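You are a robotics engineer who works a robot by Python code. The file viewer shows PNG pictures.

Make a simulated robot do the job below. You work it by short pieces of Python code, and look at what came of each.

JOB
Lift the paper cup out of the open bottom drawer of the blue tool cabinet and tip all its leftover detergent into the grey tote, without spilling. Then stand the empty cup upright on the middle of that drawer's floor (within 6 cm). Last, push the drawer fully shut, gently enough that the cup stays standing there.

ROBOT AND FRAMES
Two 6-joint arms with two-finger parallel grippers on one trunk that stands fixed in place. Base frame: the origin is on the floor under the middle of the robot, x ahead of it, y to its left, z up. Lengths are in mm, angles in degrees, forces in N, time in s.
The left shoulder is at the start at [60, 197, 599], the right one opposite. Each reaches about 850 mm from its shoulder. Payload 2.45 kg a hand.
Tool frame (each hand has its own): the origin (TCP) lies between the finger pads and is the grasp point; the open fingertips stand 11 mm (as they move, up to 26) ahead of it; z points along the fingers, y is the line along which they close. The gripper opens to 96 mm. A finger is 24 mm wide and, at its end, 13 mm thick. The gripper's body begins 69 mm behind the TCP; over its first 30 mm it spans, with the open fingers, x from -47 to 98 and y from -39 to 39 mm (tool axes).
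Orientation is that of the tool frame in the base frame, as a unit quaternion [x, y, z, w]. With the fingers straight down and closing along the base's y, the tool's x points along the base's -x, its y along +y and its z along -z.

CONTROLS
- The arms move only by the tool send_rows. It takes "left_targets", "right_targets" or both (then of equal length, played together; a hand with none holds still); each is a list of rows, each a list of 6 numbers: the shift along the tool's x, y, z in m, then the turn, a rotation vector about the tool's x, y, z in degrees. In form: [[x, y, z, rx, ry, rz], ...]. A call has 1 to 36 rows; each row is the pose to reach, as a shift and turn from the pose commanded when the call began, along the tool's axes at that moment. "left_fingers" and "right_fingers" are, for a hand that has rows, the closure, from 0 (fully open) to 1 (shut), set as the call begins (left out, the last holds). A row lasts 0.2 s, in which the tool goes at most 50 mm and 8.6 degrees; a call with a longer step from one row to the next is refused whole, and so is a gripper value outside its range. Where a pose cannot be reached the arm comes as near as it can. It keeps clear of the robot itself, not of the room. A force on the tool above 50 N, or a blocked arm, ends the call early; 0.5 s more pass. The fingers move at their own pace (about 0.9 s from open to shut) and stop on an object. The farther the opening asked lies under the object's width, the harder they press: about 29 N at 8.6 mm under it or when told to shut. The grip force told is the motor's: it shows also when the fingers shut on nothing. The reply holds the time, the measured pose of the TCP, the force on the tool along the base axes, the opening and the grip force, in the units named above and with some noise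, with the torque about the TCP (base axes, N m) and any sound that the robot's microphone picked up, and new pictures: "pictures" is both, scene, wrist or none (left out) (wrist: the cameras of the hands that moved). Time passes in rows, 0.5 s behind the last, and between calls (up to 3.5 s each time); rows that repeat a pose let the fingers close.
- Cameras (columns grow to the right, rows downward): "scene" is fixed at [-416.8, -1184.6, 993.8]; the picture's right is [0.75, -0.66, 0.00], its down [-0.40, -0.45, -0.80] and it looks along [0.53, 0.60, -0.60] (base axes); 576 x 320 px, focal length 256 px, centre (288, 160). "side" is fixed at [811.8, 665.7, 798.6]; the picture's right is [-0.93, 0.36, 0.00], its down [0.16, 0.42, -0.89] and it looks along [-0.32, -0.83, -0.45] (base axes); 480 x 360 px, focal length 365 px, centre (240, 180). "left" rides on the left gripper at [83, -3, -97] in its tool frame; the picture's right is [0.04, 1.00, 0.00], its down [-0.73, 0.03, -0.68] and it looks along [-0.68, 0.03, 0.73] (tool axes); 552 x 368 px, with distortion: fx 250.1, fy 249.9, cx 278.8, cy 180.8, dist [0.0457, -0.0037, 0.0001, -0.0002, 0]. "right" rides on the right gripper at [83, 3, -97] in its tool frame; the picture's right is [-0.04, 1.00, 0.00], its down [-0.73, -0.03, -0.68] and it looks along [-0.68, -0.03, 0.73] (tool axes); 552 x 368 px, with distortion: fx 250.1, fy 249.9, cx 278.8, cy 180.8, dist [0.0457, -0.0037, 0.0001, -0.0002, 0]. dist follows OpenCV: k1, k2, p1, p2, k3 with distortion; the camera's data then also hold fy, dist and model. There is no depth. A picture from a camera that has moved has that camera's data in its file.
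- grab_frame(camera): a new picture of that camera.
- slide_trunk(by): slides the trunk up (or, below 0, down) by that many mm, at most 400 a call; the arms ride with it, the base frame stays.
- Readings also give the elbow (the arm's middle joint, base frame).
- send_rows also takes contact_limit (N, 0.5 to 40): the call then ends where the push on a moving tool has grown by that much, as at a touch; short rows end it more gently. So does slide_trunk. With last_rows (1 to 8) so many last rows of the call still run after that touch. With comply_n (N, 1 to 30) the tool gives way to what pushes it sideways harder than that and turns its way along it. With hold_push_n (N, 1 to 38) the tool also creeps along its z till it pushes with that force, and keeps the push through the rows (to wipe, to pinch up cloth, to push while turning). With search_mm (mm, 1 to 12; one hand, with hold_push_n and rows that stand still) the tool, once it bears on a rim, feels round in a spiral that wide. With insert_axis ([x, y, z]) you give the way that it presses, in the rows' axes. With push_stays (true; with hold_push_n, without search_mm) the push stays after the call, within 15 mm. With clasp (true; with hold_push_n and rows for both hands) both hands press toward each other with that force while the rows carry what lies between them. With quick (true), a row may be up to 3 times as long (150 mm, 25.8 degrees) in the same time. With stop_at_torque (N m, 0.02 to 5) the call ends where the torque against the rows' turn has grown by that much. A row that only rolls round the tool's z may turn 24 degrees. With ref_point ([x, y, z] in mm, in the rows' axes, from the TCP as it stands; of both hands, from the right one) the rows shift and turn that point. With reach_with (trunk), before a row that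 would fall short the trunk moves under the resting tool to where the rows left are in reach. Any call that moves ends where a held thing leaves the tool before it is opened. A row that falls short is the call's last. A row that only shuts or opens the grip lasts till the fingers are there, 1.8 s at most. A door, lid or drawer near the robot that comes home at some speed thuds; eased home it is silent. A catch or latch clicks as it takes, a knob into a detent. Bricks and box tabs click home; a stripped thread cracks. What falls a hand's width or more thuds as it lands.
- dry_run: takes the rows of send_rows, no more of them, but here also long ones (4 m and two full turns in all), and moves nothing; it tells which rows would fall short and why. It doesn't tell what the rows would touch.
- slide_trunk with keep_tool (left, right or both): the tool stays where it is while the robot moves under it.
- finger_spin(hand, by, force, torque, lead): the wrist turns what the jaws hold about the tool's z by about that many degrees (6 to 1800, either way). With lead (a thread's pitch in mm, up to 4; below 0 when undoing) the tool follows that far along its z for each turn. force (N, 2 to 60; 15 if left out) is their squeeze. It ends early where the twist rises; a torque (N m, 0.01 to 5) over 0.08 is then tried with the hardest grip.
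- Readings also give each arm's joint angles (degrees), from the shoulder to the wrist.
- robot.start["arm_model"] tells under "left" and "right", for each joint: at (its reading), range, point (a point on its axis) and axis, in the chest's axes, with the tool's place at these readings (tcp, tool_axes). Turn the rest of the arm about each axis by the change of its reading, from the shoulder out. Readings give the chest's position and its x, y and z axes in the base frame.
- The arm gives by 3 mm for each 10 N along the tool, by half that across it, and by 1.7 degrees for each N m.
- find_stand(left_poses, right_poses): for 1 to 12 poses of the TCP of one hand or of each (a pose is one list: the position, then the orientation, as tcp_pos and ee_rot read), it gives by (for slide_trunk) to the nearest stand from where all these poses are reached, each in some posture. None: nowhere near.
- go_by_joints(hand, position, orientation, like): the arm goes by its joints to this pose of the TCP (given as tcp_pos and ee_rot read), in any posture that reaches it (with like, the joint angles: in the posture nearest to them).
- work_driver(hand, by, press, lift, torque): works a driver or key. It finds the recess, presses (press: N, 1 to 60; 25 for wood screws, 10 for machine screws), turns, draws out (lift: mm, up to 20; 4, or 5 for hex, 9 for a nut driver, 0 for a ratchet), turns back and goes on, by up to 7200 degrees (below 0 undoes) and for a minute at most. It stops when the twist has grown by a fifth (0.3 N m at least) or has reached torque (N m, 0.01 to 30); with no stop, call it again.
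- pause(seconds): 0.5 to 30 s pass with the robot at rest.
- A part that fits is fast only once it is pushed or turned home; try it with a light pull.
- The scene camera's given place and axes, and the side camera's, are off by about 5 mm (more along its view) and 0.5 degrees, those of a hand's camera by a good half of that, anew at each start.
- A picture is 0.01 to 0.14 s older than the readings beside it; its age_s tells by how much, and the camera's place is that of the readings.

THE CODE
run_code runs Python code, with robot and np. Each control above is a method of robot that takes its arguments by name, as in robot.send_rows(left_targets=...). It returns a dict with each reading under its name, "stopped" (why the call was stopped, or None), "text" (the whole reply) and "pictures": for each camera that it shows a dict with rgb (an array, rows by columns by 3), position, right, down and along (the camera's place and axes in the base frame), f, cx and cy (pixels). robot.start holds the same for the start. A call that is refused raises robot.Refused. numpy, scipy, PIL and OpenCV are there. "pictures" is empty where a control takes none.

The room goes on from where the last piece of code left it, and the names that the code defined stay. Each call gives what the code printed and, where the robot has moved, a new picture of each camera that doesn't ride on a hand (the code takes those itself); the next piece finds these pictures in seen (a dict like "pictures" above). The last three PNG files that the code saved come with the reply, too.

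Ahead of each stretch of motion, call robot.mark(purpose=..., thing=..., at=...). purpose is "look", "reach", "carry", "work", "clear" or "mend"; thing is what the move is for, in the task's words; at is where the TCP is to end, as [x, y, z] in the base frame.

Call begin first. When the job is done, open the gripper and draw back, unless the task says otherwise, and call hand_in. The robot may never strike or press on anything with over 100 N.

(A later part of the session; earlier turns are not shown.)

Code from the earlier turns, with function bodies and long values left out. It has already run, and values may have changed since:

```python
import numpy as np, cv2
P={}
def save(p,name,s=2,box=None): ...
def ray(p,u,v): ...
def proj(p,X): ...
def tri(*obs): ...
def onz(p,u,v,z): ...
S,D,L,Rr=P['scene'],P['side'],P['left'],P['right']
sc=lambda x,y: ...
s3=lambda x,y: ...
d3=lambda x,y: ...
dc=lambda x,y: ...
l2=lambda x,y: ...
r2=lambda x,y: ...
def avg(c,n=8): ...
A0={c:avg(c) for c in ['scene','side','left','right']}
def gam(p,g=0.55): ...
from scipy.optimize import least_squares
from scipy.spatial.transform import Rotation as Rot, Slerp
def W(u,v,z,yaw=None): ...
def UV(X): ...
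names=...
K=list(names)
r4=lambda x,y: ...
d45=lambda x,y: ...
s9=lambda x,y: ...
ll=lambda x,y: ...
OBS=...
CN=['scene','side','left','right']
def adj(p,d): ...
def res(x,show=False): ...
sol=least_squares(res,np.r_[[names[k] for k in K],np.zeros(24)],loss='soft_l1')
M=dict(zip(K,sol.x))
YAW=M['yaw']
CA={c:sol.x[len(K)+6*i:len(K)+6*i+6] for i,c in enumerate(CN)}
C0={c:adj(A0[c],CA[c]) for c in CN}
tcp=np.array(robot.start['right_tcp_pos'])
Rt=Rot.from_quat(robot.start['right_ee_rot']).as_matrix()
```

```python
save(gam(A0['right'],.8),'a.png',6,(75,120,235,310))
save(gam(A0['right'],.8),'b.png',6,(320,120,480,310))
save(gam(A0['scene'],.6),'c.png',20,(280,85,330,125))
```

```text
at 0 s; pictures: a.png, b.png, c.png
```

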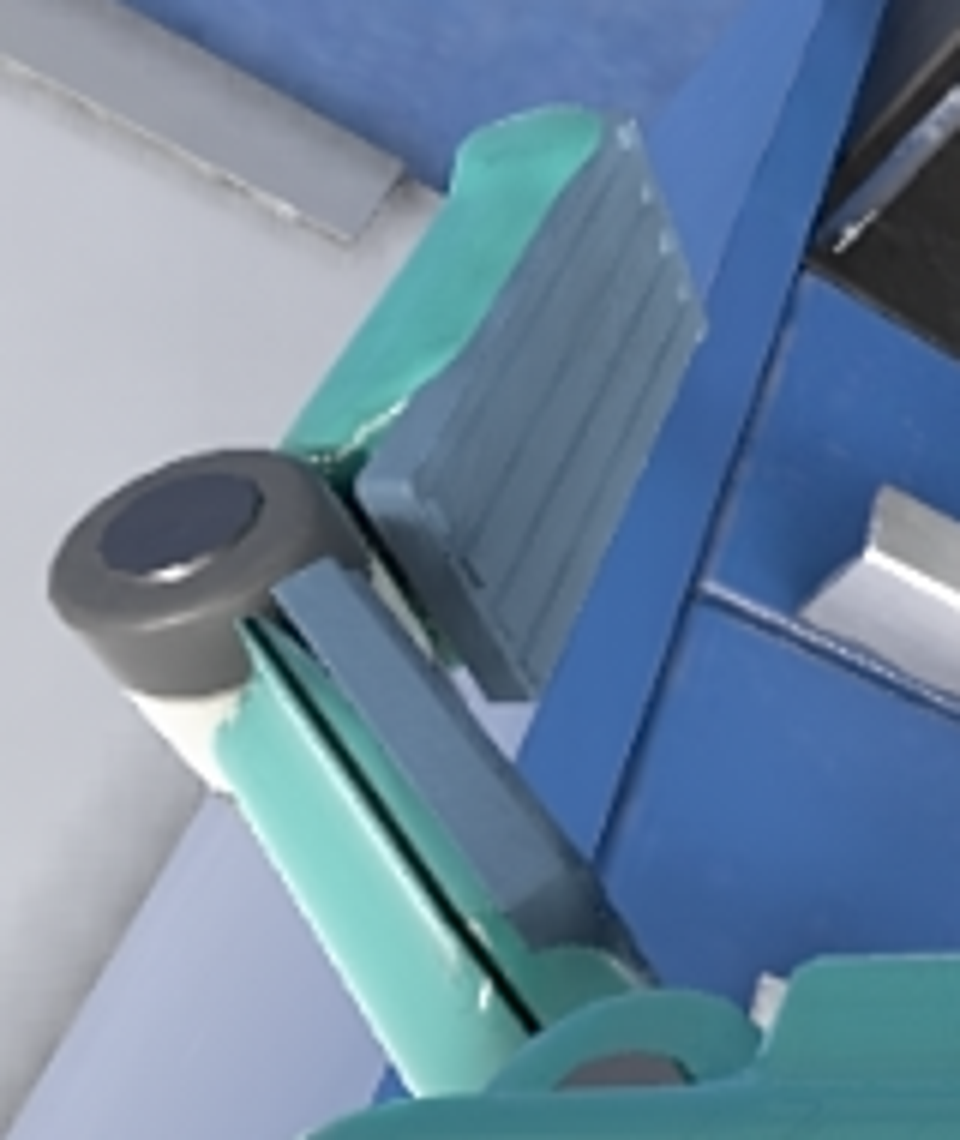

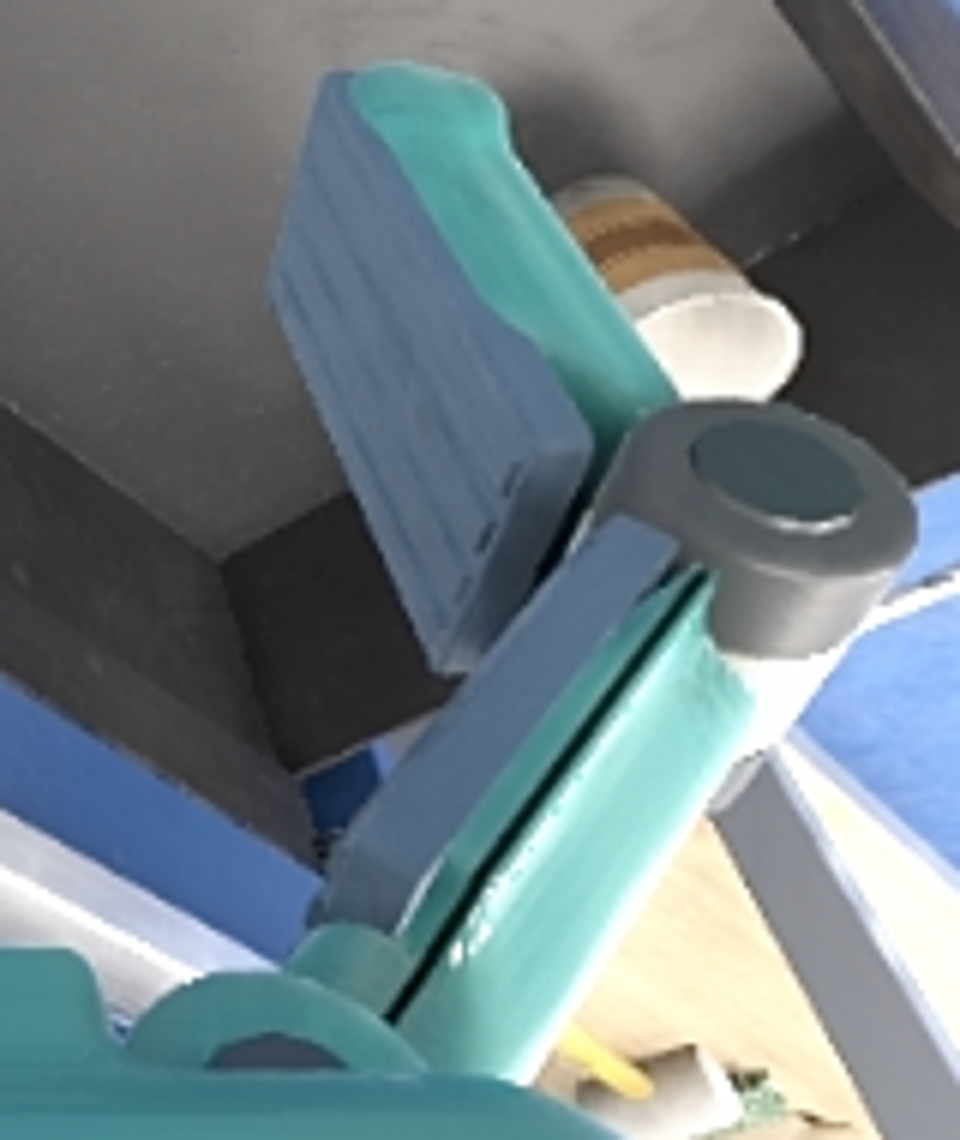

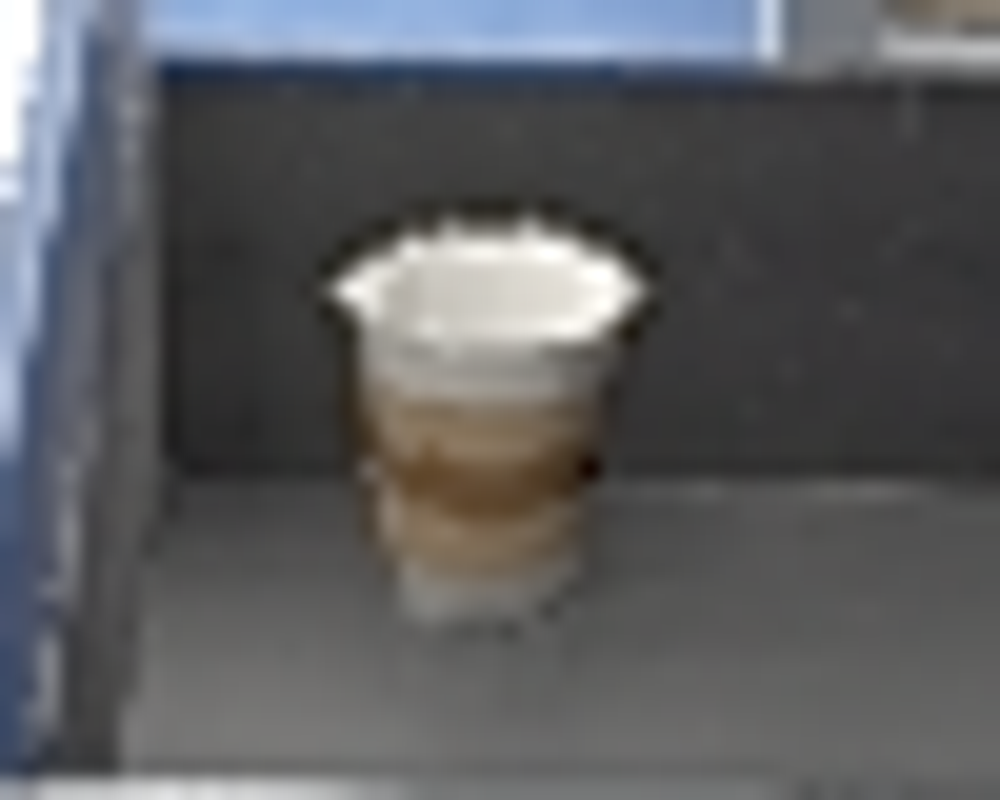

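```python
OBS=[o for o in OBS if o[0]!=('u1','v0','zw') and o[0]!=('u1','v0','zf')]+[(('u1','v0','zw'),[d45(806,232)]),(('u1','v0','zf'),[d45(813,400)])]
fa=lambda x,y:(75+x/6,120+y/6); fb=lambda x,y:(320+x/6,120+y/6)
FO=[(0,1,-1,fa(636,120)),(0,-1,-1,fa(708,328)),(1,1,-1,fa(412,490)),(1,-1,-1,fa(533,698)),
    (0,1,1,fb(325,76)),(0,-1,1,fb(267,292)),(1,1,1,fb(538,448)),(1,-1,1,fb(432,668))]
def res2(x,show=False):
    r=list(res(x[:-3],show)); C=adj(A0['right'],x[len(K)+18:len(K)+24])
    zt,zp,hw=x[-3:]
    for k,sx,sy,q in FO:
        e=proj(C,tcp+Rt@np.array([sx*hw,sy*48.05,[zt,zp][k]]))[0]-q; r+=list(e/1.0)
        if show: print('f',e)
    r+=[(zt-10.5)/.7,(hw-11.5)/.7]
    # floor edges seen by right camera
    m=dict(zip(K,x))
    for q,key in [((235,535),'u1'),((500,740),'u1'),((715,30),'u0'),((1080,550),'u0')]:
        X=onz(C,*r4(*q)[1:],m['zf']);a=np.radians(m['yaw']);e=X[0]*np.cos(a)+X[1]*np.sin(a)-m[key];r.append(e/2)
        if show: print(key,e)
    return np.array(r)
sol=least_squares(res2,np.r_[sol.x,10.5,-33,11.5],loss='soft_l1')
res2(sol.x,True)
M=dict(zip(K,sol.x));YAW=M['yaw'];print({k:round(float(v),1) for k,v in M.items()},sol.x[-3:])
CA={c:sol.x[len(K)+6*i:len(K)+6*i+6] for i,c in enumerate(CN)};print(CA)
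C0={c:adj(A0[c],CA[c]) for c in CN}
print('cup',W(M['uc'],M['vc'],M['zc']))
for q in [(648,722),(748,657),(722,765),(820,718)]: print(UV(onz(C0['side'],*d45(*q)[1:],M['zc'])))
print('cup base near edge',UV(onz(C0['scene'],280+490/20,85+625/20,M['zf'])),UV(onz(C0['right'],*fb(610,177),M['zf'])))
for nm,q,ax,val in [('knuckle',fb(778,470),0,15),('link a',fb(620,515),0,11),('link b',fb(350,845),0,11),('link a',fa(328,558),0,11),('link b',fa(565,875),0,11)]:
    o,d=ray(C0['right'],*q);o=Rt.T@(o-tcp);d=Rt.T@d
    print(nm,o+d*(val-o[ax])/d[ax])
for a,b in [((740,600),(1000,497)),((832,842),(940,400)),((1058,748),(767,403))]: print(tri((C0['scene'],a[0]/3,a[1]/3),(C0['side'],b[0]/3,b[1]/3)))
print(onz(C0['scene'],918/3,546/3,172))
```

```text
('uf', 'vl', 'zt') side [0.1 0.3]
('uf', 'vl', 'zt') right [ 2.5 -2.5]
('ufi', 'vl', 'zt') side [0.  0.2]
('uf', 'vr', 'zt') side [ 0.6 -0.3]
('uf', 'vr', 'zt') scene [-0.2 -0. ]
('ufi', 'vr', 'zt') side [-0.1 -0.4]
('ufi', 'vr', 'zt') scene [-0.1  0. ]
('uf', 'vl', 'zb') side [-0.1  0.2]
('uf', 'vl', 'zb') left [ 0.5 -0.1]
('uf', 'vr', 'zb') scene [ 0.5 -0.3]
('uf', 'vr', 'zb') side [-0.8 -0.6]
('uh', 'vhl', 'zh') side [-0.1  0.3]
('uh', 'vhl', 'zh') scene [0.4 0.3]
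('uh', 'vhl', 'zh') left [0.1 0.2]
('uf', 'vhl', 'zh') side [-0.7 -0.3]
('uf', 'vhl', 'zh') scene [0.4 0.4]
('uf', 'vhl', 'zh') left [-1.5  0.1]
('uh', 'vhr', 'zh') side [0.5 0.4]
('uh', 'vhr', 'zh') scene [0.2 0.1]
('uf', 'vhr', 'zh') side [-0.7 -0.2]
('uf', 'vhr', 'zh') scene [-0.1  0.2]
('u1', 'v1', 'zf') right [-0.4 -0. ]
('u1', 'v1', 'zf') scene [-0.7  0.1]
('u0', 'v1', 'zf') right [0.4 0.8]
('u0', 'v1', 'zf') scene [-0.4 -0.6]
('u1', 'v1', 'zw') right [-1.8  0.5]
('u1', 'v1', 'zw') scene [0.3 0.1]
('u0', 'v1', 'zw') right [-1.3  0.1]
('u0', 'v1', 'zw') scene [-0.3 -0.5]
('uc', 'vc', 'zc') side [-0. -0.]
('uc', 'vc', 'zc') scene [-0.1  0.1]
('ucab', 'vl', 'z2') side [0.6 0.4]
('ucab', 'vl', 'z2') left [-0.1 -0.2]
('ucab', 'vr', 'z2') side [-0.1  0. ]
('ucab', 'vr', 'z2') right [-0.7  1.3]
('ucab', 'vl', 'z2t') side [ 0.2 -1.1]
('ucab', 'vl', 'z2t') left [ 0.2 -0.1]
('ucab', 'vr', 'z2t') right [ 0.2 -0. ]
('u1', 'v0', 'zw') side [-0.4 -0. ]
('u1', 'v0', 'zf') side [1.2 0.3]
f [-2.1 -0.9]
f [-1.5 -1.2]
f [1.6 0.2]
f [2.2 1. ]
f [ 0.5 -0.1]
f [ 1.  -0.4]
f [-1.8  0.1]
f [-0.6  0.7]
u1 0.20625247869281793
u1 6.209712099580884
u0 1.1002849861559412
u0 1.0652855277486424
{'yaw': -45.0, 'uf': 419.4, 'ufi': 432.4, 'vl': 585.0, 'vr': -42.1, 'zt': 418.1, 'zb': 144.1, 'uh': 383.8, 'vhl': 560.7, 'vhr': -21.3, 'zh': 416.0, 'u0': 434.8, 'u1': 838.4, 'v0': -30.6, 'v1': 580.9, 'zf': 154.3, 'zw': 311.6, 'zr': 1296.5, 'uc': 553.4, 'vc': 487.0, 'zc': 267.8, 'ucab': 793.5, 'z2': 423.1, 'z2t': 545.7} [ 10.1 -32.   11.2]
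{'scene': array([ 0.5,  0. , -2.3, -0.1,  0.3,  0. ]), 'side': array([ 5.8,  0.1, -3.3, -0.2, -0.1,  0.1]), 'left': array([ 0. , -0.6, -1.2,  0.3,  0.5, -0. ]), 'right': array([ 4.9, -1.4, -1.3,  0.1,  0.2,  0.1])}
cup [735.6 -47.4 267.8]
[590.5 513.6 267.8]
[575.9 444.5 267.8]
[535.3 527.  267.8]
[510.9 474.9 267.8]
cup base near edge [558.3 464.5 154.3] [528.3 474.1 154.3]
knuckle [ 15.   58.1 -37.7]
link a [ 11.   51.3 -37.2]
link b [ 11.   30.1 -57.8]
link a [ 11.  -51.7 -37. ]
link b [ 11.  -30.8 -57.9]
(array([ -33.4, -476.6,  171.1]), [0.2, 0.2])
(array([-162.4, -844.6,  173.9]), [1.1, 1.1])
(array([ 115.6, -936.2,  173.6]), [1.9, 1.9])
[ 242.2 -566.6  172. ]
at 0 s; pictures: none, as the robot has not moved
```

```python
AM=robot.start['arm_model']['right']
JI=[0,1,3,4,5,6]
q_at=np.array(AM['at']);JP=np.array(AM['point']);JA=np.array(AM['axis']);RG=np.array(AM['range'])
chest=np.array(robot.start['chest position'])
def fk(q,ch=None):
    ch=chest if ch is None else ch
    R=np.eye(3);t=np.zeros(3);pts=[]
    for i in range(7):
        pts.append(R@JP[i]+t+ch)
        if i==2: continue
        Ri=Rot.from_rotvec(JA[i]/np.linalg.norm(JA[i])*np.radians(q[i]-q_at[i])).as_matrix()
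        t=t+R@(JP[i]-Ri@JP[i]);R=R@Ri
    return R@np.array(AM['tcp'])+t+ch,R@np.array(AM['tool_axes']).T,np.array(pts)
def ik(p,R,q0,ch=None):
    def f(x):
        q=np.zeros(7);q[JI]=x;a,b,_=fk(q,ch)
        return np.r_[a-p,300*Rot.from_matrix(b@R.T).as_rotvec()]
    s=least_squares(f,np.clip(np.array(q0,float)[JI],RG[JI,0]+.1,RG[JI,1]-.1),bounds=(RG[JI,0],RG[JI,1]))
    q=np.zeros(7);q[JI]=s.x;return q,np.linalg.norm(s.fun)
def ori(psi,th):
    a,b=np.radians([psi,th]);z=np.array([np.sin(b)*np.cos(a),np.sin(b)*np.sin(a),-np.cos(b)]);x=np.array([np.cos(b)*np.cos(a),np.cos(b)*np.sin(a),np.sin(b)])
    return np.stack([x,np.cross(z,x),z],1)
def boxes(shift=0):
    s=shift
    return {'front':([419+s,-42,144],[433+s,585,421]),'handle':([383+s,-21,398],[420+s,561,419]),'railR':([433+s,-38,150],[838+s,-25,380]),'railL':([433+s,570,150],[838+s,583,380]),
            'cab':([793,-62,100],[1300,605,1100]),'uph':([757,-21,520],[793,561,1100]),'floor':([433+s,-30,140],[838+s,580,158])}
def bd(X,b):
    U=UV(X);return np.linalg.norm(np.maximum(0,np.maximum(np.array(b[0])-U,U-np.array(b[1]))),axis=-1).min()
HP=np.array([[x,y,z] for x in(-15,15) for y in(-68,0,68) for z in(-40,12)]+[[x,y,z] for x in(-47,0,35) for y in(-39,0,39) for z in(-69,-100,-135)]+[[x,y,z] for x in(70,110) for y in(-18,18) for z in(-85,-130)],float)
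def clear(q,ch=None,shift=0):
    p,R,pts=fk(q,ch);seg=lambda a,b:np.linspace(a,b,25)
    arm=np.vstack([seg(pts[1],pts[3]),seg(pts[3],pts[4]),seg(pts[4],pts[5]),seg(pts[5],p-135*R[:,2])]);hand=p+HP@R.T
    B=boxes(shift)
    return min((round(bd(arm,b)),k) for k,b in B.items()),min((round(bd(hand,b)),k) for k,b in B.items())
q0=np.array(robot.start['right_joint angles'])
cup=np.array([735,-46.5,268.])
for dz in (0,-60):
  ch=chest+[0,0,dz]
  for psi,th in [(35,45),(45,45),(55,45),(45,50),(55,50),(45,55),(55,55)]:
    q,e=ik(cup-[0,0,32],ori(psi,th),[0,70,0,50,-60,40,120],ch);print(dz,psi,th,q,round(e,1),clear(q,ch))
mid=W(636,273,236);print(mid)
for psi in (0,15,30,45):
    q,e=ik(mid,ori(psi,48),[0,70,0,50,-60,40,120]);print(psi,q,round(e,1),clear(q))
```

```text
0 35 45 [ 1.4 87.1  0.  53.  64.1  9.8 76. ] 0.0 ((76, 'front'), (46, 'front'))
0 45 45 [ 3.4 89.9  0.  44.1 44.1 21.6 88. ] 0.0 ((91, 'front'), (51, 'front'))
0 55 45 [ 4.9 97.1  0.  25.7 32.8 38.2 92.9] 0.0 ((86, 'front'), (49, 'front'))
0 45 50 [ 4.8 89.9  0.  46.8 63.3 21.9 68.2] 0.0 ((88, 'front'), (51, 'front'))
0 55 50 [ 6.4 96.5  0.  29.3 43.8 36.9 81.8] 0.0 ((85, 'front'), (49, 'front'))
0 45 55 [  3.1  84.    0.   69.8 -42.4 -23.9 172. ] 58.8 ((50, 'front'), (19, 'front'))
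0 55 55 [ 7.9 97.2  0.  30.2 53.5 37.9 72.1] 0.0 ((78, 'front'), (49, 'front'))
-60 35 45 [-0.7 77.8  0.  62.  59.6  8.7 82.2] 0.0 ((76, 'front'), (46, 'front'))
-60 45 45 [ 1.3 79.9  0.  54.7 43.8 20.1 89.8] 0.0 ((93, 'front'), (51, 'front'))
-60 55 45 [ 2.9 84.1  0.  43.  35.4 33.7 91.1] 0.0 ((99, 'front'), (49, 'front'))
-60 45 50 [ 2.7 79.8  0.  57.6 64.8 20.3 68.2] 0.0 ((91, 'front'), (51, 'front'))
-60 55 50 [ 4.4 84.   0.  45.7 47.4 33.  78.9] 0.0 ((98, 'front'), (49, 'front'))
-60 45 55 [ 4.1 80.3  0.  59.4 81.8 23.1 50.5] 0.0 ((88, 'front'), (51, 'front'))
-60 55 55 [ 5.9 84.5  0.  47.2 58.5 34.2 67.6] 0.0 ((94, 'front'), (49, 'front'))
[ 642.6 -257.1  236. ]
0 [ 17.3  69.5   0.   94.8  -0.1 -35.4 153.9] 0.0 ((86, 'front'), (59, 'floor'))
15 [ 21.9  68.6   0.   91.3 -28.8 -27.4 165.9] 0.0 ((117, 'front'), (59, 'floor'))
30 [ 25.2  69.2   0.   84.  109.2  23.9  13.6] 0.0 ((130, 'railR'), (59, 'floor'))
45 [27.2 71.9  0.  72.7 68.5 30.7 42.3] 0.0 ((123, 'railR'), (59, 'floor'))
at 0 s; pictures: none, as the robot has not moved
```

```python
TH=48;PSI=49;DEP=33;Z0=3
def pourpose(psi,tilt,lip):
    h=np.array([np.cos(np.radians(psi)),np.sin(np.radians(psi)),0]);t=np.radians(tilt)
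    a=np.cos(t)*np.array([0,0,1.])+np.sin(t)*h;f=np.cos(t)*h-np.sin(t)*np.array([0,0,1.])
    R=ori(psi,TH-tilt);return np.array(lip)-45*f-DEP*a-Z0*R[:,2],R
qg,_=ik(cup-[0,0,DEP],ori(PSI,TH),[4,90,0,40,45,28,85]);print(qg,clear(qg))
for psiT in (-30,-19,0,20):
    print('psi',psiT);q=qg
    for p,ps in [(cup+[0,0,60],49),(W(560,400,420),49),(W(560,200,500),45),(W(560,0,520),35),(W(550,-200,500),(35+psiT)/2),(W(500,-400,400),psiT)]:
        q,e=ik(p,ori(ps,TH),q);print('  ',p,q,round(e,1),clear(q))
    for t in range(0,136,15):
        p,R=pourpose(psiT,t,[20,-700,np.interp(t,[0,60],[300,230])]);q,e=ik(p,R,q);print('  t',t,p,q,round(e,1))
```

```text
[ 5.  91.9  0.  40.3 48.5 26.9 80.5] ((92, 'front'), (50, 'front'))
psi -30
   [735.  -46.5 328. ] [ 1.8 76.4  0.  56.5 48.6 24.6 82.8] 0.0 ((126, 'front'), (50, 'front'))
   [ 678.8 -113.5  420. ] [ 5.5 53.9  0.  82.9 56.2 24.3 71.6] 0.0 ((161, 'front'), (58, 'front'))
   [ 537.3 -254.9  500. ] [ 22.1  24.1   0.  113.1  59.   31.1  58. ] 0.0 ((197, 'uph'), (84, 'front'))
   [ 395.7 -396.2  520. ] [ 51.5   8.3   0.  122.7  54.   46.1  48.5] 0.0 ((226, 'front'), (100, 'front'))
   [ 247.2 -530.5  500. ] [ 85.8   5.8   0.  126.6  67.4  51.8  36. ] 0.0 ((280, 'handle'), (144, 'front'))
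   [  70.3 -636.4  400. ] [110.6  26.3   0.  117.7  87.1  53.8  22.7] 0.0 ((280, 'handle'), (292, 'railR'))
  t 0 [ -20.9 -676.4  269. ] [117.3  53.2   0.   89.8  81.4  57.8  23.3] 0.0
  t 15 [ -26.5 -673.2  264.8] [113.5  47.5   0.   92.6  72.4  42.9  33.6] 0.0
  t 30 [ -28.8 -671.8  261.8] [108.   44.2   0.   92.5  52.1  30.5  56.2] 0.0
  t 45 [ -27.9 -672.3  259. ] [101.6  43.9   0.   88.8  14.8  27.5  96.1] 0.0
  t 60 [ -23.7 -674.8  255.4] [ 94.9  47.2   0.   81.1 -15.1  37.9 127.7] 0.0
  t 75 [ -16.5 -678.9  267.6] [ 88.9  51.9   0.   70.3 -28.5  56.  141. ] 0.0
  t 90 [  -6.8 -684.5  277.2] [ 84.   61.    0.   53.5 -35.9  76.8 144.5] 0.0
  t 105 [   4.7 -691.1  283.6] [ 80.3  82.2   0.   13.1 -45.  105.  134.6] 2.4
  t 120 [  17.2 -698.4  286.4] [ 77.5  85.4   0.   13.1 -54.8 112.1 135. ] 37.0
  t 135 [  29.9 -705.7  285.3] [ 75.8  85.8   0.   20.7 -63.2 115.  137.1] 73.6
psi -19
   [735.  -46.5 328. ] [ 1.8 76.4  0.  56.5 48.6 24.6 82.8] 0.0 ((126, 'front'), (50, 'front'))
   [ 678.8 -113.5  420. ] [ 5.5 53.9  0.  82.9 56.2 24.3 71.6] 0.0 ((161, 'front'), (58, 'front'))
   [ 537.3 -254.9  500. ] [ 22.1  24.1   0.  113.1  59.   31.1  58. ] 0.0 ((197, 'uph'), (84, 'front'))
   [ 395.7 -396.2  520. ] [ 51.5   8.3   0.  122.7  54.   46.1  48.5] 0.0 ((226, 'front'), (100, 'front'))
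   [ 247.2 -530.5  500. ] [ 85.7   7.5   0.  123.1  62.1  54.9  36.9] 0.0 ((280, 'handle'), (146, 'front'))
   [  70.3 -636.4  400. ] [111.   28.8   0.  110.1  74.5  58.3  26.3] 0.0 ((280, 'handle'), (293, 'railR'))
  t 0 [ -24.7 -684.6  269. ] [117.2  56.9   0.   77.7  68.5  63.6  29.5] 0.0
  t 15 [ -30.7 -682.5  264.8] [113.6  50.7   0.   82.9  59.7  49.2  37.5] 0.0
  t 30 [ -33.3 -681.6  261.8] [108.4  46.5   0.   85.5  43.5  36.5  54.5] 0.0
  t 45 [ -32.3 -682.   259. ] [101.9  45.2   0.   85.   13.9  30.4  85.8] 0.0
  t 60 [ -27.7 -683.6  255.4] [ 95.   47.2   0.   80.9 -17.1  36.1 118.5] 0.0
  t 75 [ -19.9 -686.3  267.6] [ 88.4  50.5   0.   74.  -34.   51.  135.8] 0.0
  t 90 [  -9.3 -689.9  277.2] [ 82.9  57.5   0.   62.4 -42.9  68.9 142.6] 0.0
  t 105 [   3.3 -694.2  283.6] [ 78.7  69.1   0.   43.7 -49.8  88.5 141.8] 0.0
  t 120 [  17.  -698.9  286.4] [ 75.7  86.9   0.   13.1 -61.1 107.7 131. ] 12.7
  t 135 [  30.9 -703.7  285.3] [ 73.8  91.    0.   13.1 -71.5 114.4 130.7] 44.2
psi 0
   [735.  -46.5 328. ] [ 1.8 76.4  0.  56.5 48.6 24.6 82.8] 0.0 ((126, 'front'), (50, 'front'))
   [ 678.8 -113.5  420. ] [ 5.5 53.9  0.  82.9 56.2 24.3 71.6] 0.0 ((161, 'front'), (58, 'front'))
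   [ 537.3 -254.9  500. ] [ 22.1  24.1   0.  113.1  59.   31.1  58. ] 0.0 ((197, 'uph'), (84, 'front'))
   [ 395.7 -396.2  520. ] [ 51.5   8.3   0.  122.7  54.   46.1  48.5] 0.0 ((226, 'front'), (100, 'front'))
   [ 247.2 -530.5  500. ] [ 85.   10.5   0.  116.9  54.   60.5  37.6] 0.0 ((280, 'handle'), (152, 'front'))
   [  70.3 -636.4  400. ] [109.8  33.7   0.   96.2  56.9  67.9  29.6] 0.0 ((280, 'handle'), (298, 'front'))
  t 0 [ -27.2 -700.   269. ] [115.3  66.5   0.   50.7  51.6  79.   37.6] 0.0
  t 15 [ -33.6 -700.   264.8] [112.3  57.8   0.   63.   43.4  63.   39.9] 0.0
  t 30 [ -36.4 -700.   261.8] [107.8  51.4   0.   72.   32.1  47.7  48.9] 0.0
  t 45 [ -35.3 -700.   259. ] [101.8  47.7   0.   78.   11.9  35.8  69.1] 0.0
  t 60 [ -30.5 -700.   255.4] [ 95.   47.4   0.   80.4 -19.3  32.7 101.7] 0.0
  t 75 [ -22.2 -700.   267.6] [ 88.   48.2   0.   80.3 -44.4  41.6 128.3] 0.0
  t 90 [ -11.  -700.   277.2] [ 81.7  52.4   0.   76.3 -57.4  56.1 142.1] 0.0
  t 105 [   2.3 -700.   283.6] [ 76.7  59.8   0.   68.2 -64.5  72.2 147.7] 0.0
  t 120 [  16.8 -700.   286.4] [ 73.3  70.3   0.   55.  -70.4  88.5 147.6] 0.0
  t 135 [  31.5 -700.   285.3] [ 71.5  86.4   0.   30.3 -79.4 104.2 138.6] 0.0
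psi 20
   [735.  -46.5 328. ] [ 1.8 76.4  0.  56.5 48.6 24.6 82.8] 0.0 ((126, 'front'), (50, 'front'))
   [ 678.8 -113.5  420. ] [ 5.5 53.9  0.  82.9 56.2 24.3 71.6] 0.0 ((161, 'front'), (58, 'front'))
   [ 537.3 -254.9  500. ] [ 22.1  24.1   0.  113.1  59.   31.1  58. ] 0.0 ((197, 'uph'), (84, 'front'))
   [ 395.7 -396.2  520. ] [ 51.5   8.3   0.  122.7  54.   46.1  48.5] 0.0 ((226, 'front'), (100, 'front'))
   [ 247.2 -530.5  500. ] [ 83.7  13.7   0.  110.4  46.6  66.3  37.6] 0.0 ((280, 'handle'), (156, 'front'))
   [  70.3 -636.4  400. ] [106.7  39.4   0.   80.9  42.6  79.6  29.3] 0.0 ((280, 'handle'), (312, 'front'))
  t 0 [ -24.4 -716.2  269. ] [111.8  81.4   0.   13.1  41.4  99.9  42.9] 20.3
  t 15 [ -30.4 -718.3  264.8] [109.4  84.1   0.    2.   31.6  97.4  48.1] 3.8
  t 30 [ -33.  -719.3  261.8] [105.9  82.3   0.    2.   19.9  91.   51.7] 31.7
  t 45 [ -32.  -718.9  259. ] [101.   81.5   0.    2.    6.4  85.   58.2] 58.5
  t 60 [ -27.4 -717.3  255.4] [94.8 82.2  0.   2.  -9.8 80.1 68.4] 80.8
  t 75 [ -19.6 -714.4  267.6] [ 87.7  83.4   0.    2.  -28.5  79.3  81.3] 97.9
  t 90 [  -9.1 -710.6  277.2] [ 80.9  86.9   0.    2.  -47.8  81.1  95.3] 104.0
  t 105 [   3.4 -706.1  283.6] [ 75.6  92.1   0.    2.  -65.6  85.2 108. ] 98.2
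  t 120 [  17.  -701.1  286.4] [ 72.2  98.    0.    2.  -80.8  90.8 117.8] 82.0
  t 135 [  30.8 -696.1  285.3] [ 70.6 103.6   0.    2.  -93.8  97.2 124.5] 57.7
at 0 s; pictures: none, as the robot has not moved
```

```python
from scipy.interpolate import PchipInterpolator, CubicSpline
CMD=[tcp.copy(),Rt.copy()]; LAST=robot.start
def rows(poses):
    p0,R0=CMD
    return [list(map(float,np.r_[R0.T@(p-p0)/1000,np.degrees(Rot.from_matrix(R0.T@R).as_rotvec())])) for p,R in poses]
def sync(r):
    CMD[0]=np.array(r['right_tcp_pos'],float);CMD[1]=Rot.from_quat(r['right_ee_rot']).as_matrix()
def go(poses,**kw):
    global LAST
    r=robot.send_rows(right_targets=rows(poses),**kw);LAST=r
    print('\n'.join(l for l in r['text'].split('\n') if not l.startswith('left')))
    if r['stopped']: sync(r)
    else:
        CMD[0]=np.array(poses[-1][0],float);CMD[1]=poses[-1][1].copy()
        print('err',np.array(r['right_tcp_pos'])-CMD[0],np.degrees((Rot.from_quat(r['right_ee_rot'])*Rot.from_matrix(CMD[1]).inv()).as_rotvec()))
    return r
def timed(f,vmax=45,wmax=8,r0=3,r1=3):
    s=np.linspace(0,1,600);ps=[f(x) for x in s]
    d=[max(np.linalg.norm(a[0]-b[0])/vmax,np.degrees(Rot.from_matrix(a[1].T@b[1]).magnitude())/wmax,1e-9) for a,b in zip(ps,ps[1:])]
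    c=np.r_[0,np.cumsum(d)];n=1
    while True:
        k=np.arange(n)+.5;w=np.minimum(1,np.minimum(k/max(r0,1e-6),(n-k)/max(r1,1e-6)))
        if w.sum()>=c[-1]: break
        n+=1
    return [f(np.interp(x,c,s)) for x in np.cumsum(w)/w.sum()*c[-1]]
def check(poses,shift=0,every=1):
    q=np.array(LAST['right_joint angles']);ch=np.array(LAST['chest position'])
    for i,(p,R) in enumerate(poses):
        q,e=ik(p,R,q,ch)
        if i%every==0 or i==len(poses)-1: print(i,UV(p),q,round(e,1),clear(q,ch,shift))
hd=lambda a:np.array([np.cos(np.radians(a)),np.sin(np.radians(a)),0])
pre=cup-55*hd(PSI)+[0,0,38]
u0=UV(CMD[0]);u1=UV(pre)
sp=PchipInterpolator([0,.35,.7,1],[u0,[572,130,610],[568,330,455],u1])
sl=Slerp([0,1],Rot.from_matrix([CMD[1],ori(PSI,TH)]))
path=timed(lambda s:(W(*sp(s)),sl(min(1,s*1.0)).as_matrix()),45,8.2)
check(path)
print(robot.dry_run(right_targets=rows(path))['text'])
```

```text
0 [552.7 -87.  685.2] [ 26.8  -3.    0.   91.8 -17.6  82.7 -24.6] 0.0 ((213, 'uph'), (155, 'uph'))
1 [555.4 -67.3 681.5] [ 24.7  -0.6   0.   90.3 -16.7  83.7 -18.8] 0.0 ((200, 'uph'), (144, 'uph'))
2 [559.6 -34.8 673.8] [ 21.7   3.5   0.   87.9 -14.7  84.8  -9.8] 0.0 ((181, 'uph'), (128, 'uph'))
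3 [564.1   3.6 662.4] [ 19.1   8.3   0.   85.  -11.8  85.2   0.2] 0.0 ((164, 'uph'), (116, 'uph'))
4 [567.8  41.3 648.9] [17.  13.   0.  82.4 -8.5 84.6  9.4] 0.0 ((150, 'uph'), (109, 'uph'))
5 [570.5  78.3 633.8] [15.4 17.5  0.  80.2 -5.1 83.2 18.1] 0.0 ((139, 'uph'), (105, 'uph'))
6 [571.9 114.5 617.4] [14.1 21.8  0.  78.4 -1.5 81.  26.3] 0.0 ((130, 'uph'), (104, 'uph'))
7 [571.9 150.4 599.4] [12.9 25.8  0.  77.2  2.1 77.8 34. ] 0.0 ((125, 'uph'), (100, 'uph'))
8 [571.6 187.1 577.1] [11.8 30.   0.  76.5  5.7 73.5 41.2] 0.0 ((122, 'uph'), (94, 'uph'))
9 [571.1 222.9 551.7] [10.9 34.3  0.  75.9  9.2 68.5 47.5] 0.0 ((120, 'uph'), (91, 'uph'))
10 [570.3 257.2 524.4] [10.1 38.7  0.  75.3 12.9 63.1 53. ] 0.0 ((121, 'uph'), (90, 'uph'))
11 [569.4 289.9 495.5] [ 9.5 43.3  0.  74.7 16.9 57.4 57.9] 0.0 ((124, 'uph'), (90, 'uph'))
12 [568.4 319.2 466.6] [ 9.  47.7  0.  74.2 21.3 51.5 62. ] 0.0 ((129, 'uph'), (81, 'front'))
13 [567.3 344.4 438.7] [ 8.7 51.8  0.  73.9 26.2 45.7 65.1] 0.0 ((135, 'uph'), (70, 'front'))
14 [565.5 367.7 410.3] [ 8.3 56.   0.  73.5 32.1 39.9 67.1] 0.0 ((144, 'uph'), (65, 'front'))
15 [563.3 389.1 381.2] [ 7.9 60.3  0.  72.9 39.1 34.4 67.7] 0.0 ((155, 'uph'), (60, 'front'))
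16 [560.6 408.3 351.6] [ 7.5 64.8  0.  71.9 47.9 29.2 66.5] 0.0 ((147, 'front'), (57, 'front'))
17 [558.2 422.4 326.4] [ 7.1 68.6  0.  70.8 57.1 25.4 63.6] 0.0 ((137, 'front'), (55, 'front'))
18 [556.7 430.  311.1] [ 6.9 71.   0.  70.  63.5 23.4 61. ] 0.0 ((132, 'front'), (54, 'front'))
19 [556.2 432.3 306. ] [ 6.9 71.8  0.  69.7 65.8 22.8 59.9] 0.0 ((130, 'front'), (54, 'front'))
every row is in reach
at 0 s; pictures: scene, side
```

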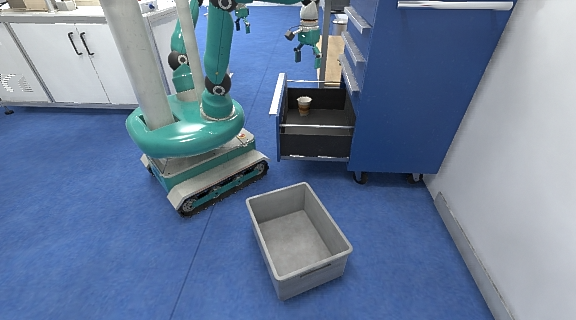

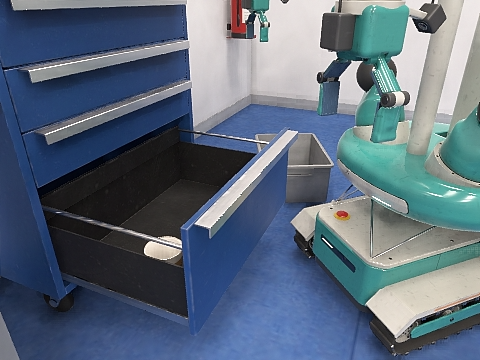

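```python
robot.mark(purpose='reach',thing='paper cup',at=[float(x) for x in cup-[0,0,DEP]])
r=go(path,right_fingers=0)
A1={c:avg(c,5) for c in ['right','side','scene']};T1=(np.array(r['right_tcp_pos']),Rot.from_quat(r['right_ee_rot']).as_matrix())
save(A1['right'],'a.png',2.5);save(gam(A1['side'],.7),'b.png',2.5)
```

```text
time_s: 5.1
right_tcp_pos: [699.1, -85.7, 306.2]
right_ee_rot: [0.831, 0.38, 0.37, -0.168]
right_wrist_force: [0.7, 0.2, -0.9]
right_torque: [0.0, 0.01, -0.02]
right_width: 96.1
right_gripper_force: 0.1
right_joint angles: [6.6, 71.5, 0.0, 69.7, 65.2, 22.8, 60.6]
right_elbow: [388.6, -256.9, 654.1]
right joints allow a turn about the tool's z of: [110.0, -230.0]
trunk travel left (down, up): [-74.0, 516.0]
chest position: [0.8, 0.0, 597.2]
chest axes: [[1.0, -0.0001, -0.0008], [0.0001, 1.0, 0.0], [0.0008, 0.0, 1.0]]
err [0.2 2.3 0.2] [-0.1 -0.1  0.1]
at 5 s; pictures: scene, side, a.png, b.png
```

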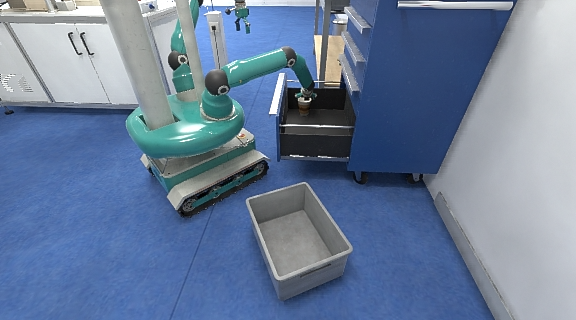

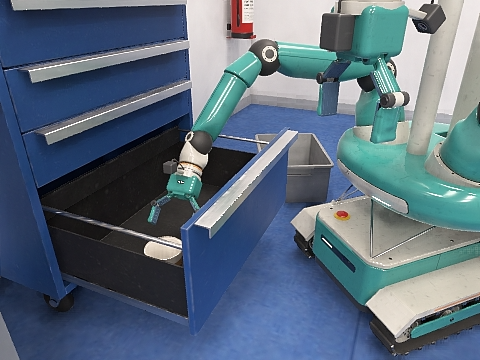

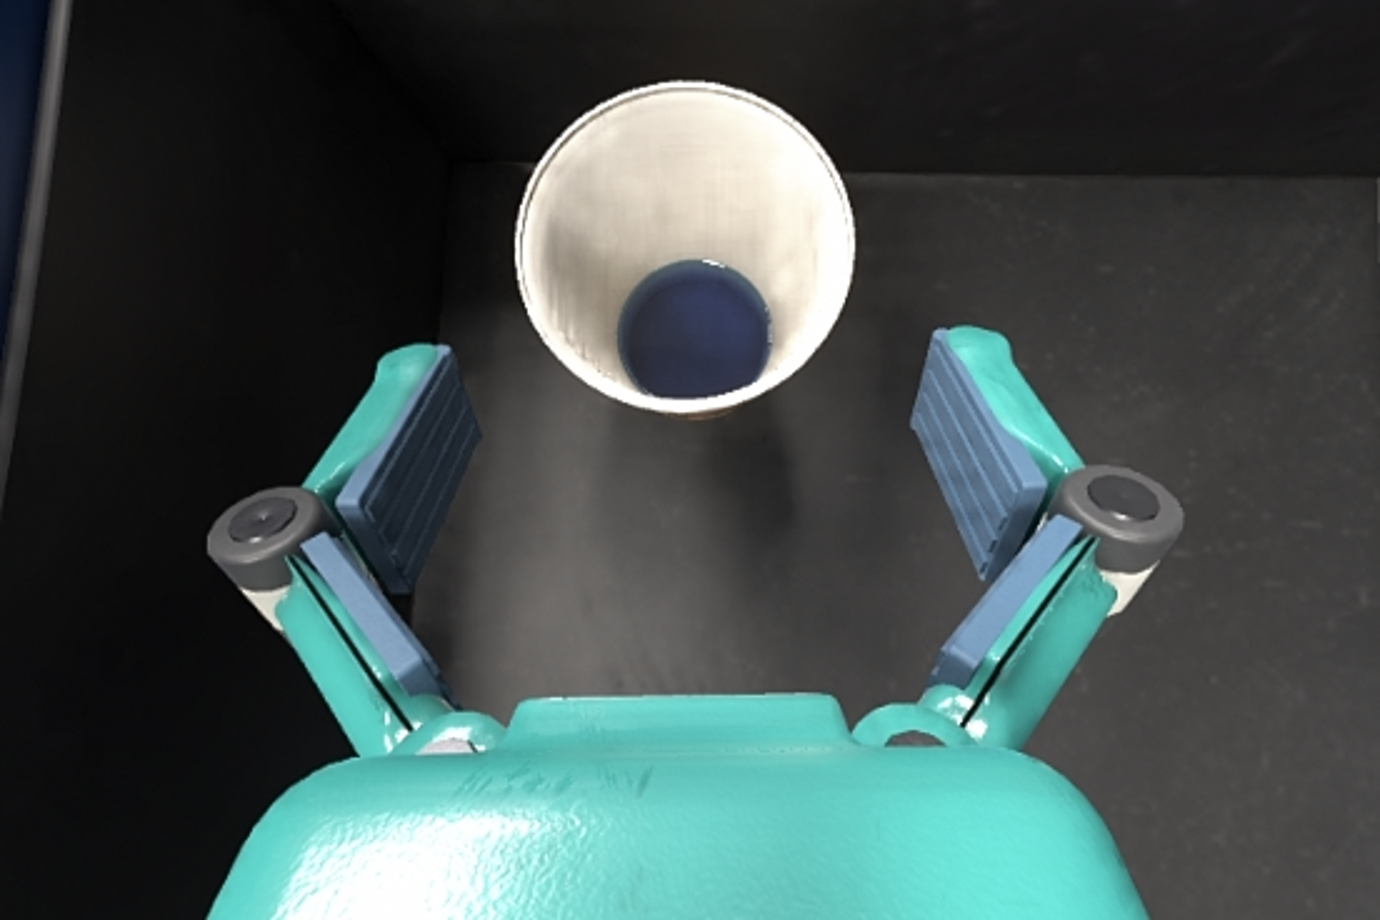

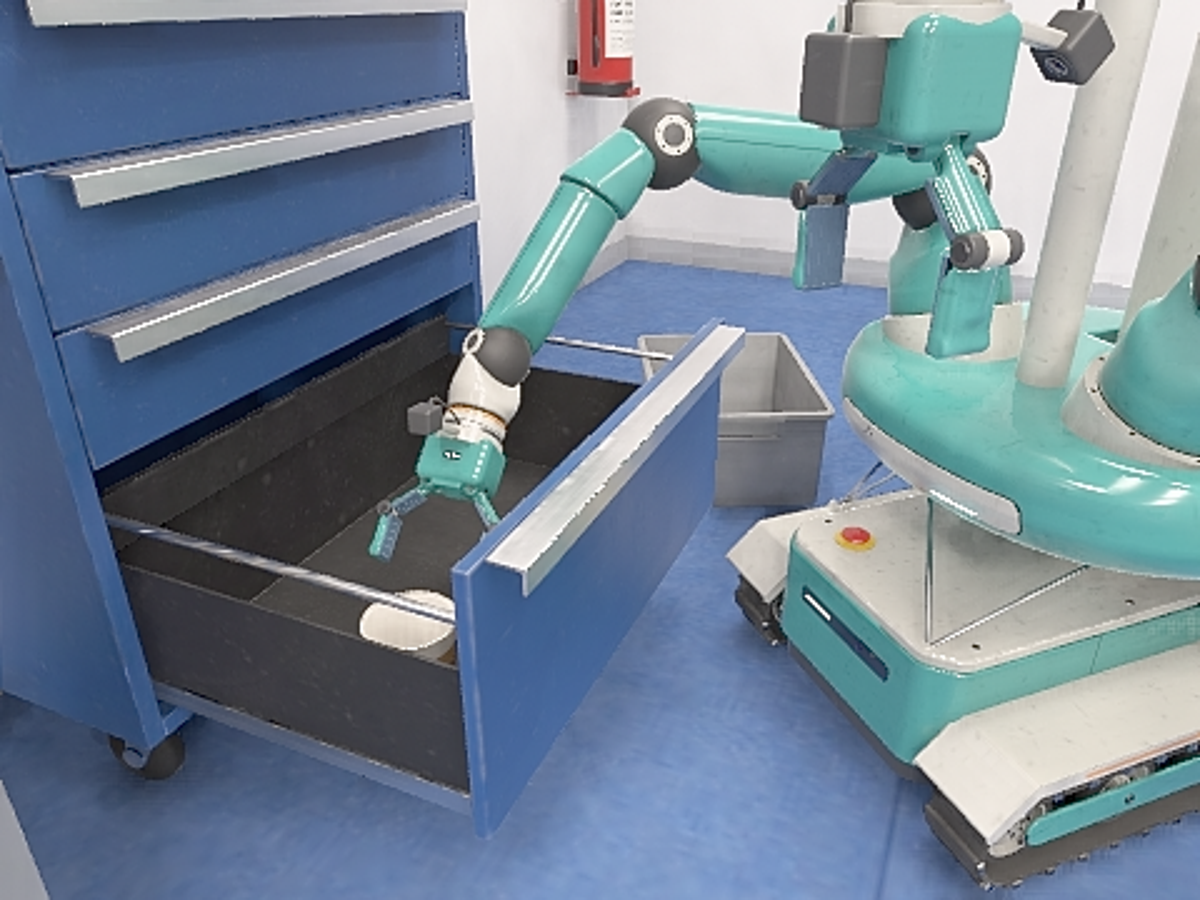

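```python
dT=np.r_[Rt.T@CA['right'][:3],Rt.T@CA['right'][3:]]
def hcam(p,R,k=1): return adj(p,k*np.r_[R@dT[:3],R@dT[3:]])
def rimpts(p,seed,thr=150):
    g=np.asarray(p['rgb'],np.float32).min(2);g=cv2.resize(g,None,fx=4,fy=4,interpolation=cv2.INTER_LINEAR)
    cs,_=cv2.findContours((g>thr).astype(np.uint8),cv2.RETR_EXTERNAL,cv2.CHAIN_APPROX_NONE)
    c=max(cs,key=cv2.contourArea);return (c[::10,0]+.5)/4
def circ(Q):
    s=least_squares(lambda x:np.hypot(Q[:,0]-x[0],Q[:,1]-x[1])-x[2],[*Q[:,:2].mean(0),45],loss='soft_l1');return s.x,np.std(s.fun)
pts1=rimpts(A1['right'],None)
for k in (0,1):
  for z in (262,268,274):
    print(k,z,circ(np.array([onz(hcam(A1['right'],T1[1],k),u,v,z) for u,v in pts1])))
C1=hcam(A1['right'],T1[1])
c,_=circ(np.array([onz(C1,u,v,268) for u,v in pts1]));pc=proj(C1,[c[0],c[1],268])[0]
print(tri((C1,*pc),(C0['side'],*d45(738,711)[1:]),(C0['scene'],*s9(446,400)[1:])))
print('floor corner',UV(tri((C1,450/2.5,162/2.5),(C0['right'],*r4(1118,598)[1:]),(C0['scene'],*s9(298,485)[1:]))[0]))
print(UV(onz(C1,450/2.5,162/2.5,156)),UV(onz(C1,1370/2.5,177/2.5,156)))
print('fingertip in side',proj(C0['side'],T1[0]+T1[1]@[11,54,10])*2.5,proj(C0['side'],T1[0]+T1[1]@[15,58,-37.7])*2.5)
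print(A1['right']['position'],T1[1].T@(A1['right']['position']-T1[0]))
save(gam(A1['side'],.7),'b.png',10,(135,150,215,275))
```

```text
0 262 (array([734.4, -39. ,  48.4]), np.float64(0.10106047263399322))
0 268 (array([732.8, -41.2,  46.7]), np.float64(0.09756759606427536))
0 274 (array([731.3, -43.3,  45.1]), np.float64(0.0940747199835255))
1 262 (array([731.5, -41. ,  47.3]), np.float64(0.10486752572506092))
1 268 (array([730. , -43.2,  45.6]), np.float64(0.10114582344967729))
1 274 (array([728.4, -45.3,  43.9]), np.float64(0.09742412435727331))
(array([733.9, -45.8, 268.4]), [4.7, 1.8, 3.1])
floor corner [435.2 566.1 160.6]
[429.2 569.2 156. ] [830.4 571.4 156. ]
fingertip in side [[379.6 552.9]] [[390.2 505.2]]
[ 690.1 -100.7  435.6] [ 84.5   3.3 -99.5]
at 5 s; pictures: b.png
```

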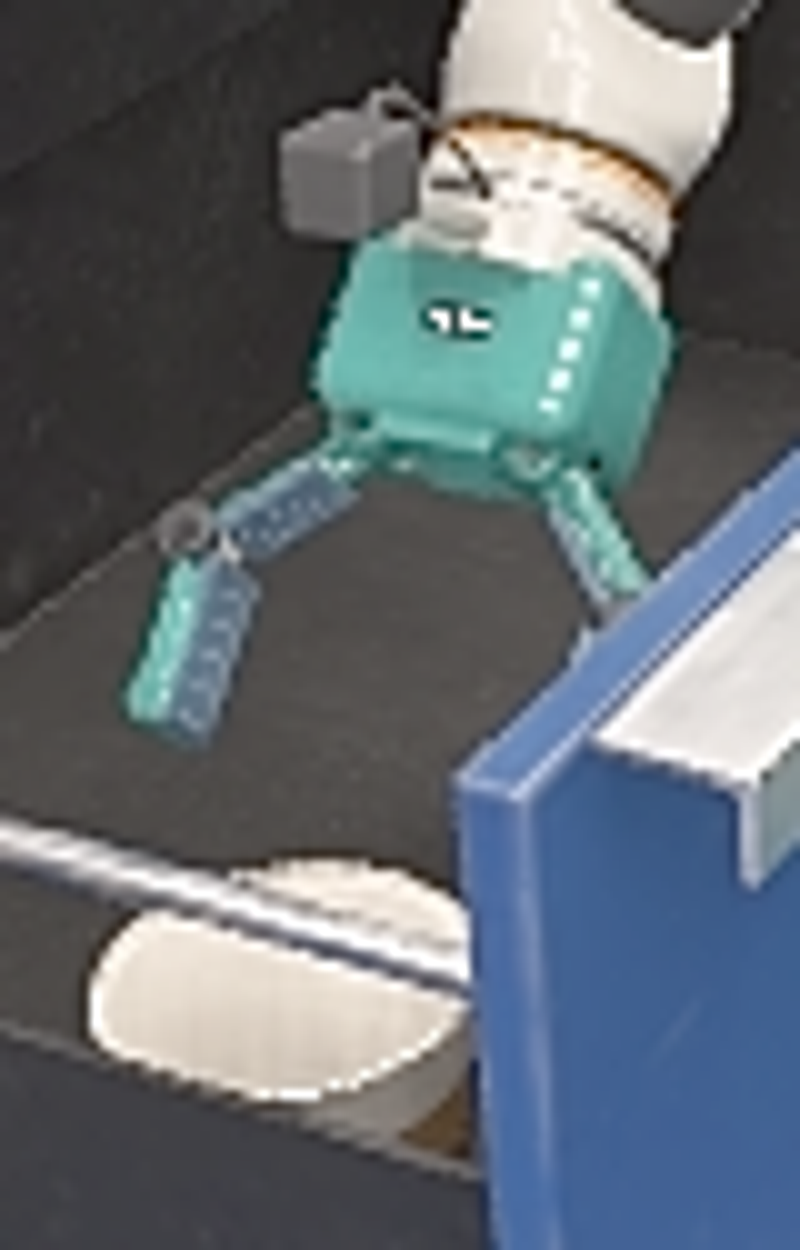

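```python
cup=np.array([730.5,-42.8,268.])
Rg=ori(PSI,TH);pg=cup-[0,0,DEP]-Z0*Rg[:,2]
a=CMD[0].copy();b=pg-45*hd(PSI)+[0,0,6]
path=timed(lambda s:((1-s)**2*a+2*s*(1-s)*b+s*s*pg,Rg),20,8,2,3)
check(path,every=3)
robot.mark(purpose='reach',thing='paper cup',at=[float(x) for x in pg])
r=go(path)
A2={c:avg(c,5) for c in ['right']}
g=robot.grab_frame(camera='right');print(g.keys())
pts2=rimpts(A2['right'],None)
for z in (262,268,274): print(z,circ(np.array([onz(hcam(A2['right'],Rg),u,v,z) for u,v in pts2])))
save(A2['right'],'a.png',2.5)
```

```text
0 [555.8 432.8 301.8] [ 7.  72.4  0.  69.3 66.2 22.8 59.4] 0.0 ((130, 'front'), (54, 'front'))
3 [550.7 448.4 257.9] [ 7.  80.6  0.  60.8 65.4 23.  60.3] 0.0 ((115, 'front'), (49, 'front'))
6 [546.9 481.5 237.4] [ 5.  89.2  0.  46.3 53.8 24.8 74.6] 0.0 ((95, 'front'), (45, 'front'))
7 [546.7 484.4 237. ] [ 4.8 89.9  0.  44.9 52.6 25.1 76.1] 0.0 ((93, 'front'), (45, 'front'))
time_s: 7.1
right_tcp_pos: [729.7, -42.8, 239.5]
right_ee_rot: [0.832, 0.378, 0.368, -0.168]
right_wrist_force: [0.2, 0.2, -0.5]
right_torque: [0.0, -0.01, -0.04]
right_width: 96.1
right_gripper_force: 0.0
right_joint angles: [4.5, 89.5, 0.0, 45.0, 51.9, 25.0, 77.1]
right_elbow: [393.6, -214.0, 556.6]
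right joints allow a turn about the tool's z of: [90.0, -250.0]
trunk travel left (down, up): [-74.0, 516.0]
chest position: [0.8, 0.0, 597.2]
chest axes: [[1.0, -0.0001, -0.0009], [0.0001, 1.0, 0.0], [0.0009, 0.0, 1.0]]
err [0.7 1.7 2.5] [-0.1  0.2 -0.1]
dict_keys(['stopped', 'text', 'taken', 'pictures'])
262 (array([731.1, -42. ,  48.7]), np.float64(0.12544151022428668))
268 (array([730.3, -43. ,  45.7]), np.float64(0.11783632771462642))
274 (array([729.5, -44. ,  42.8]), np.float64(0.11023115042916955))
at 7 s; pictures: scene, side, a.png
```

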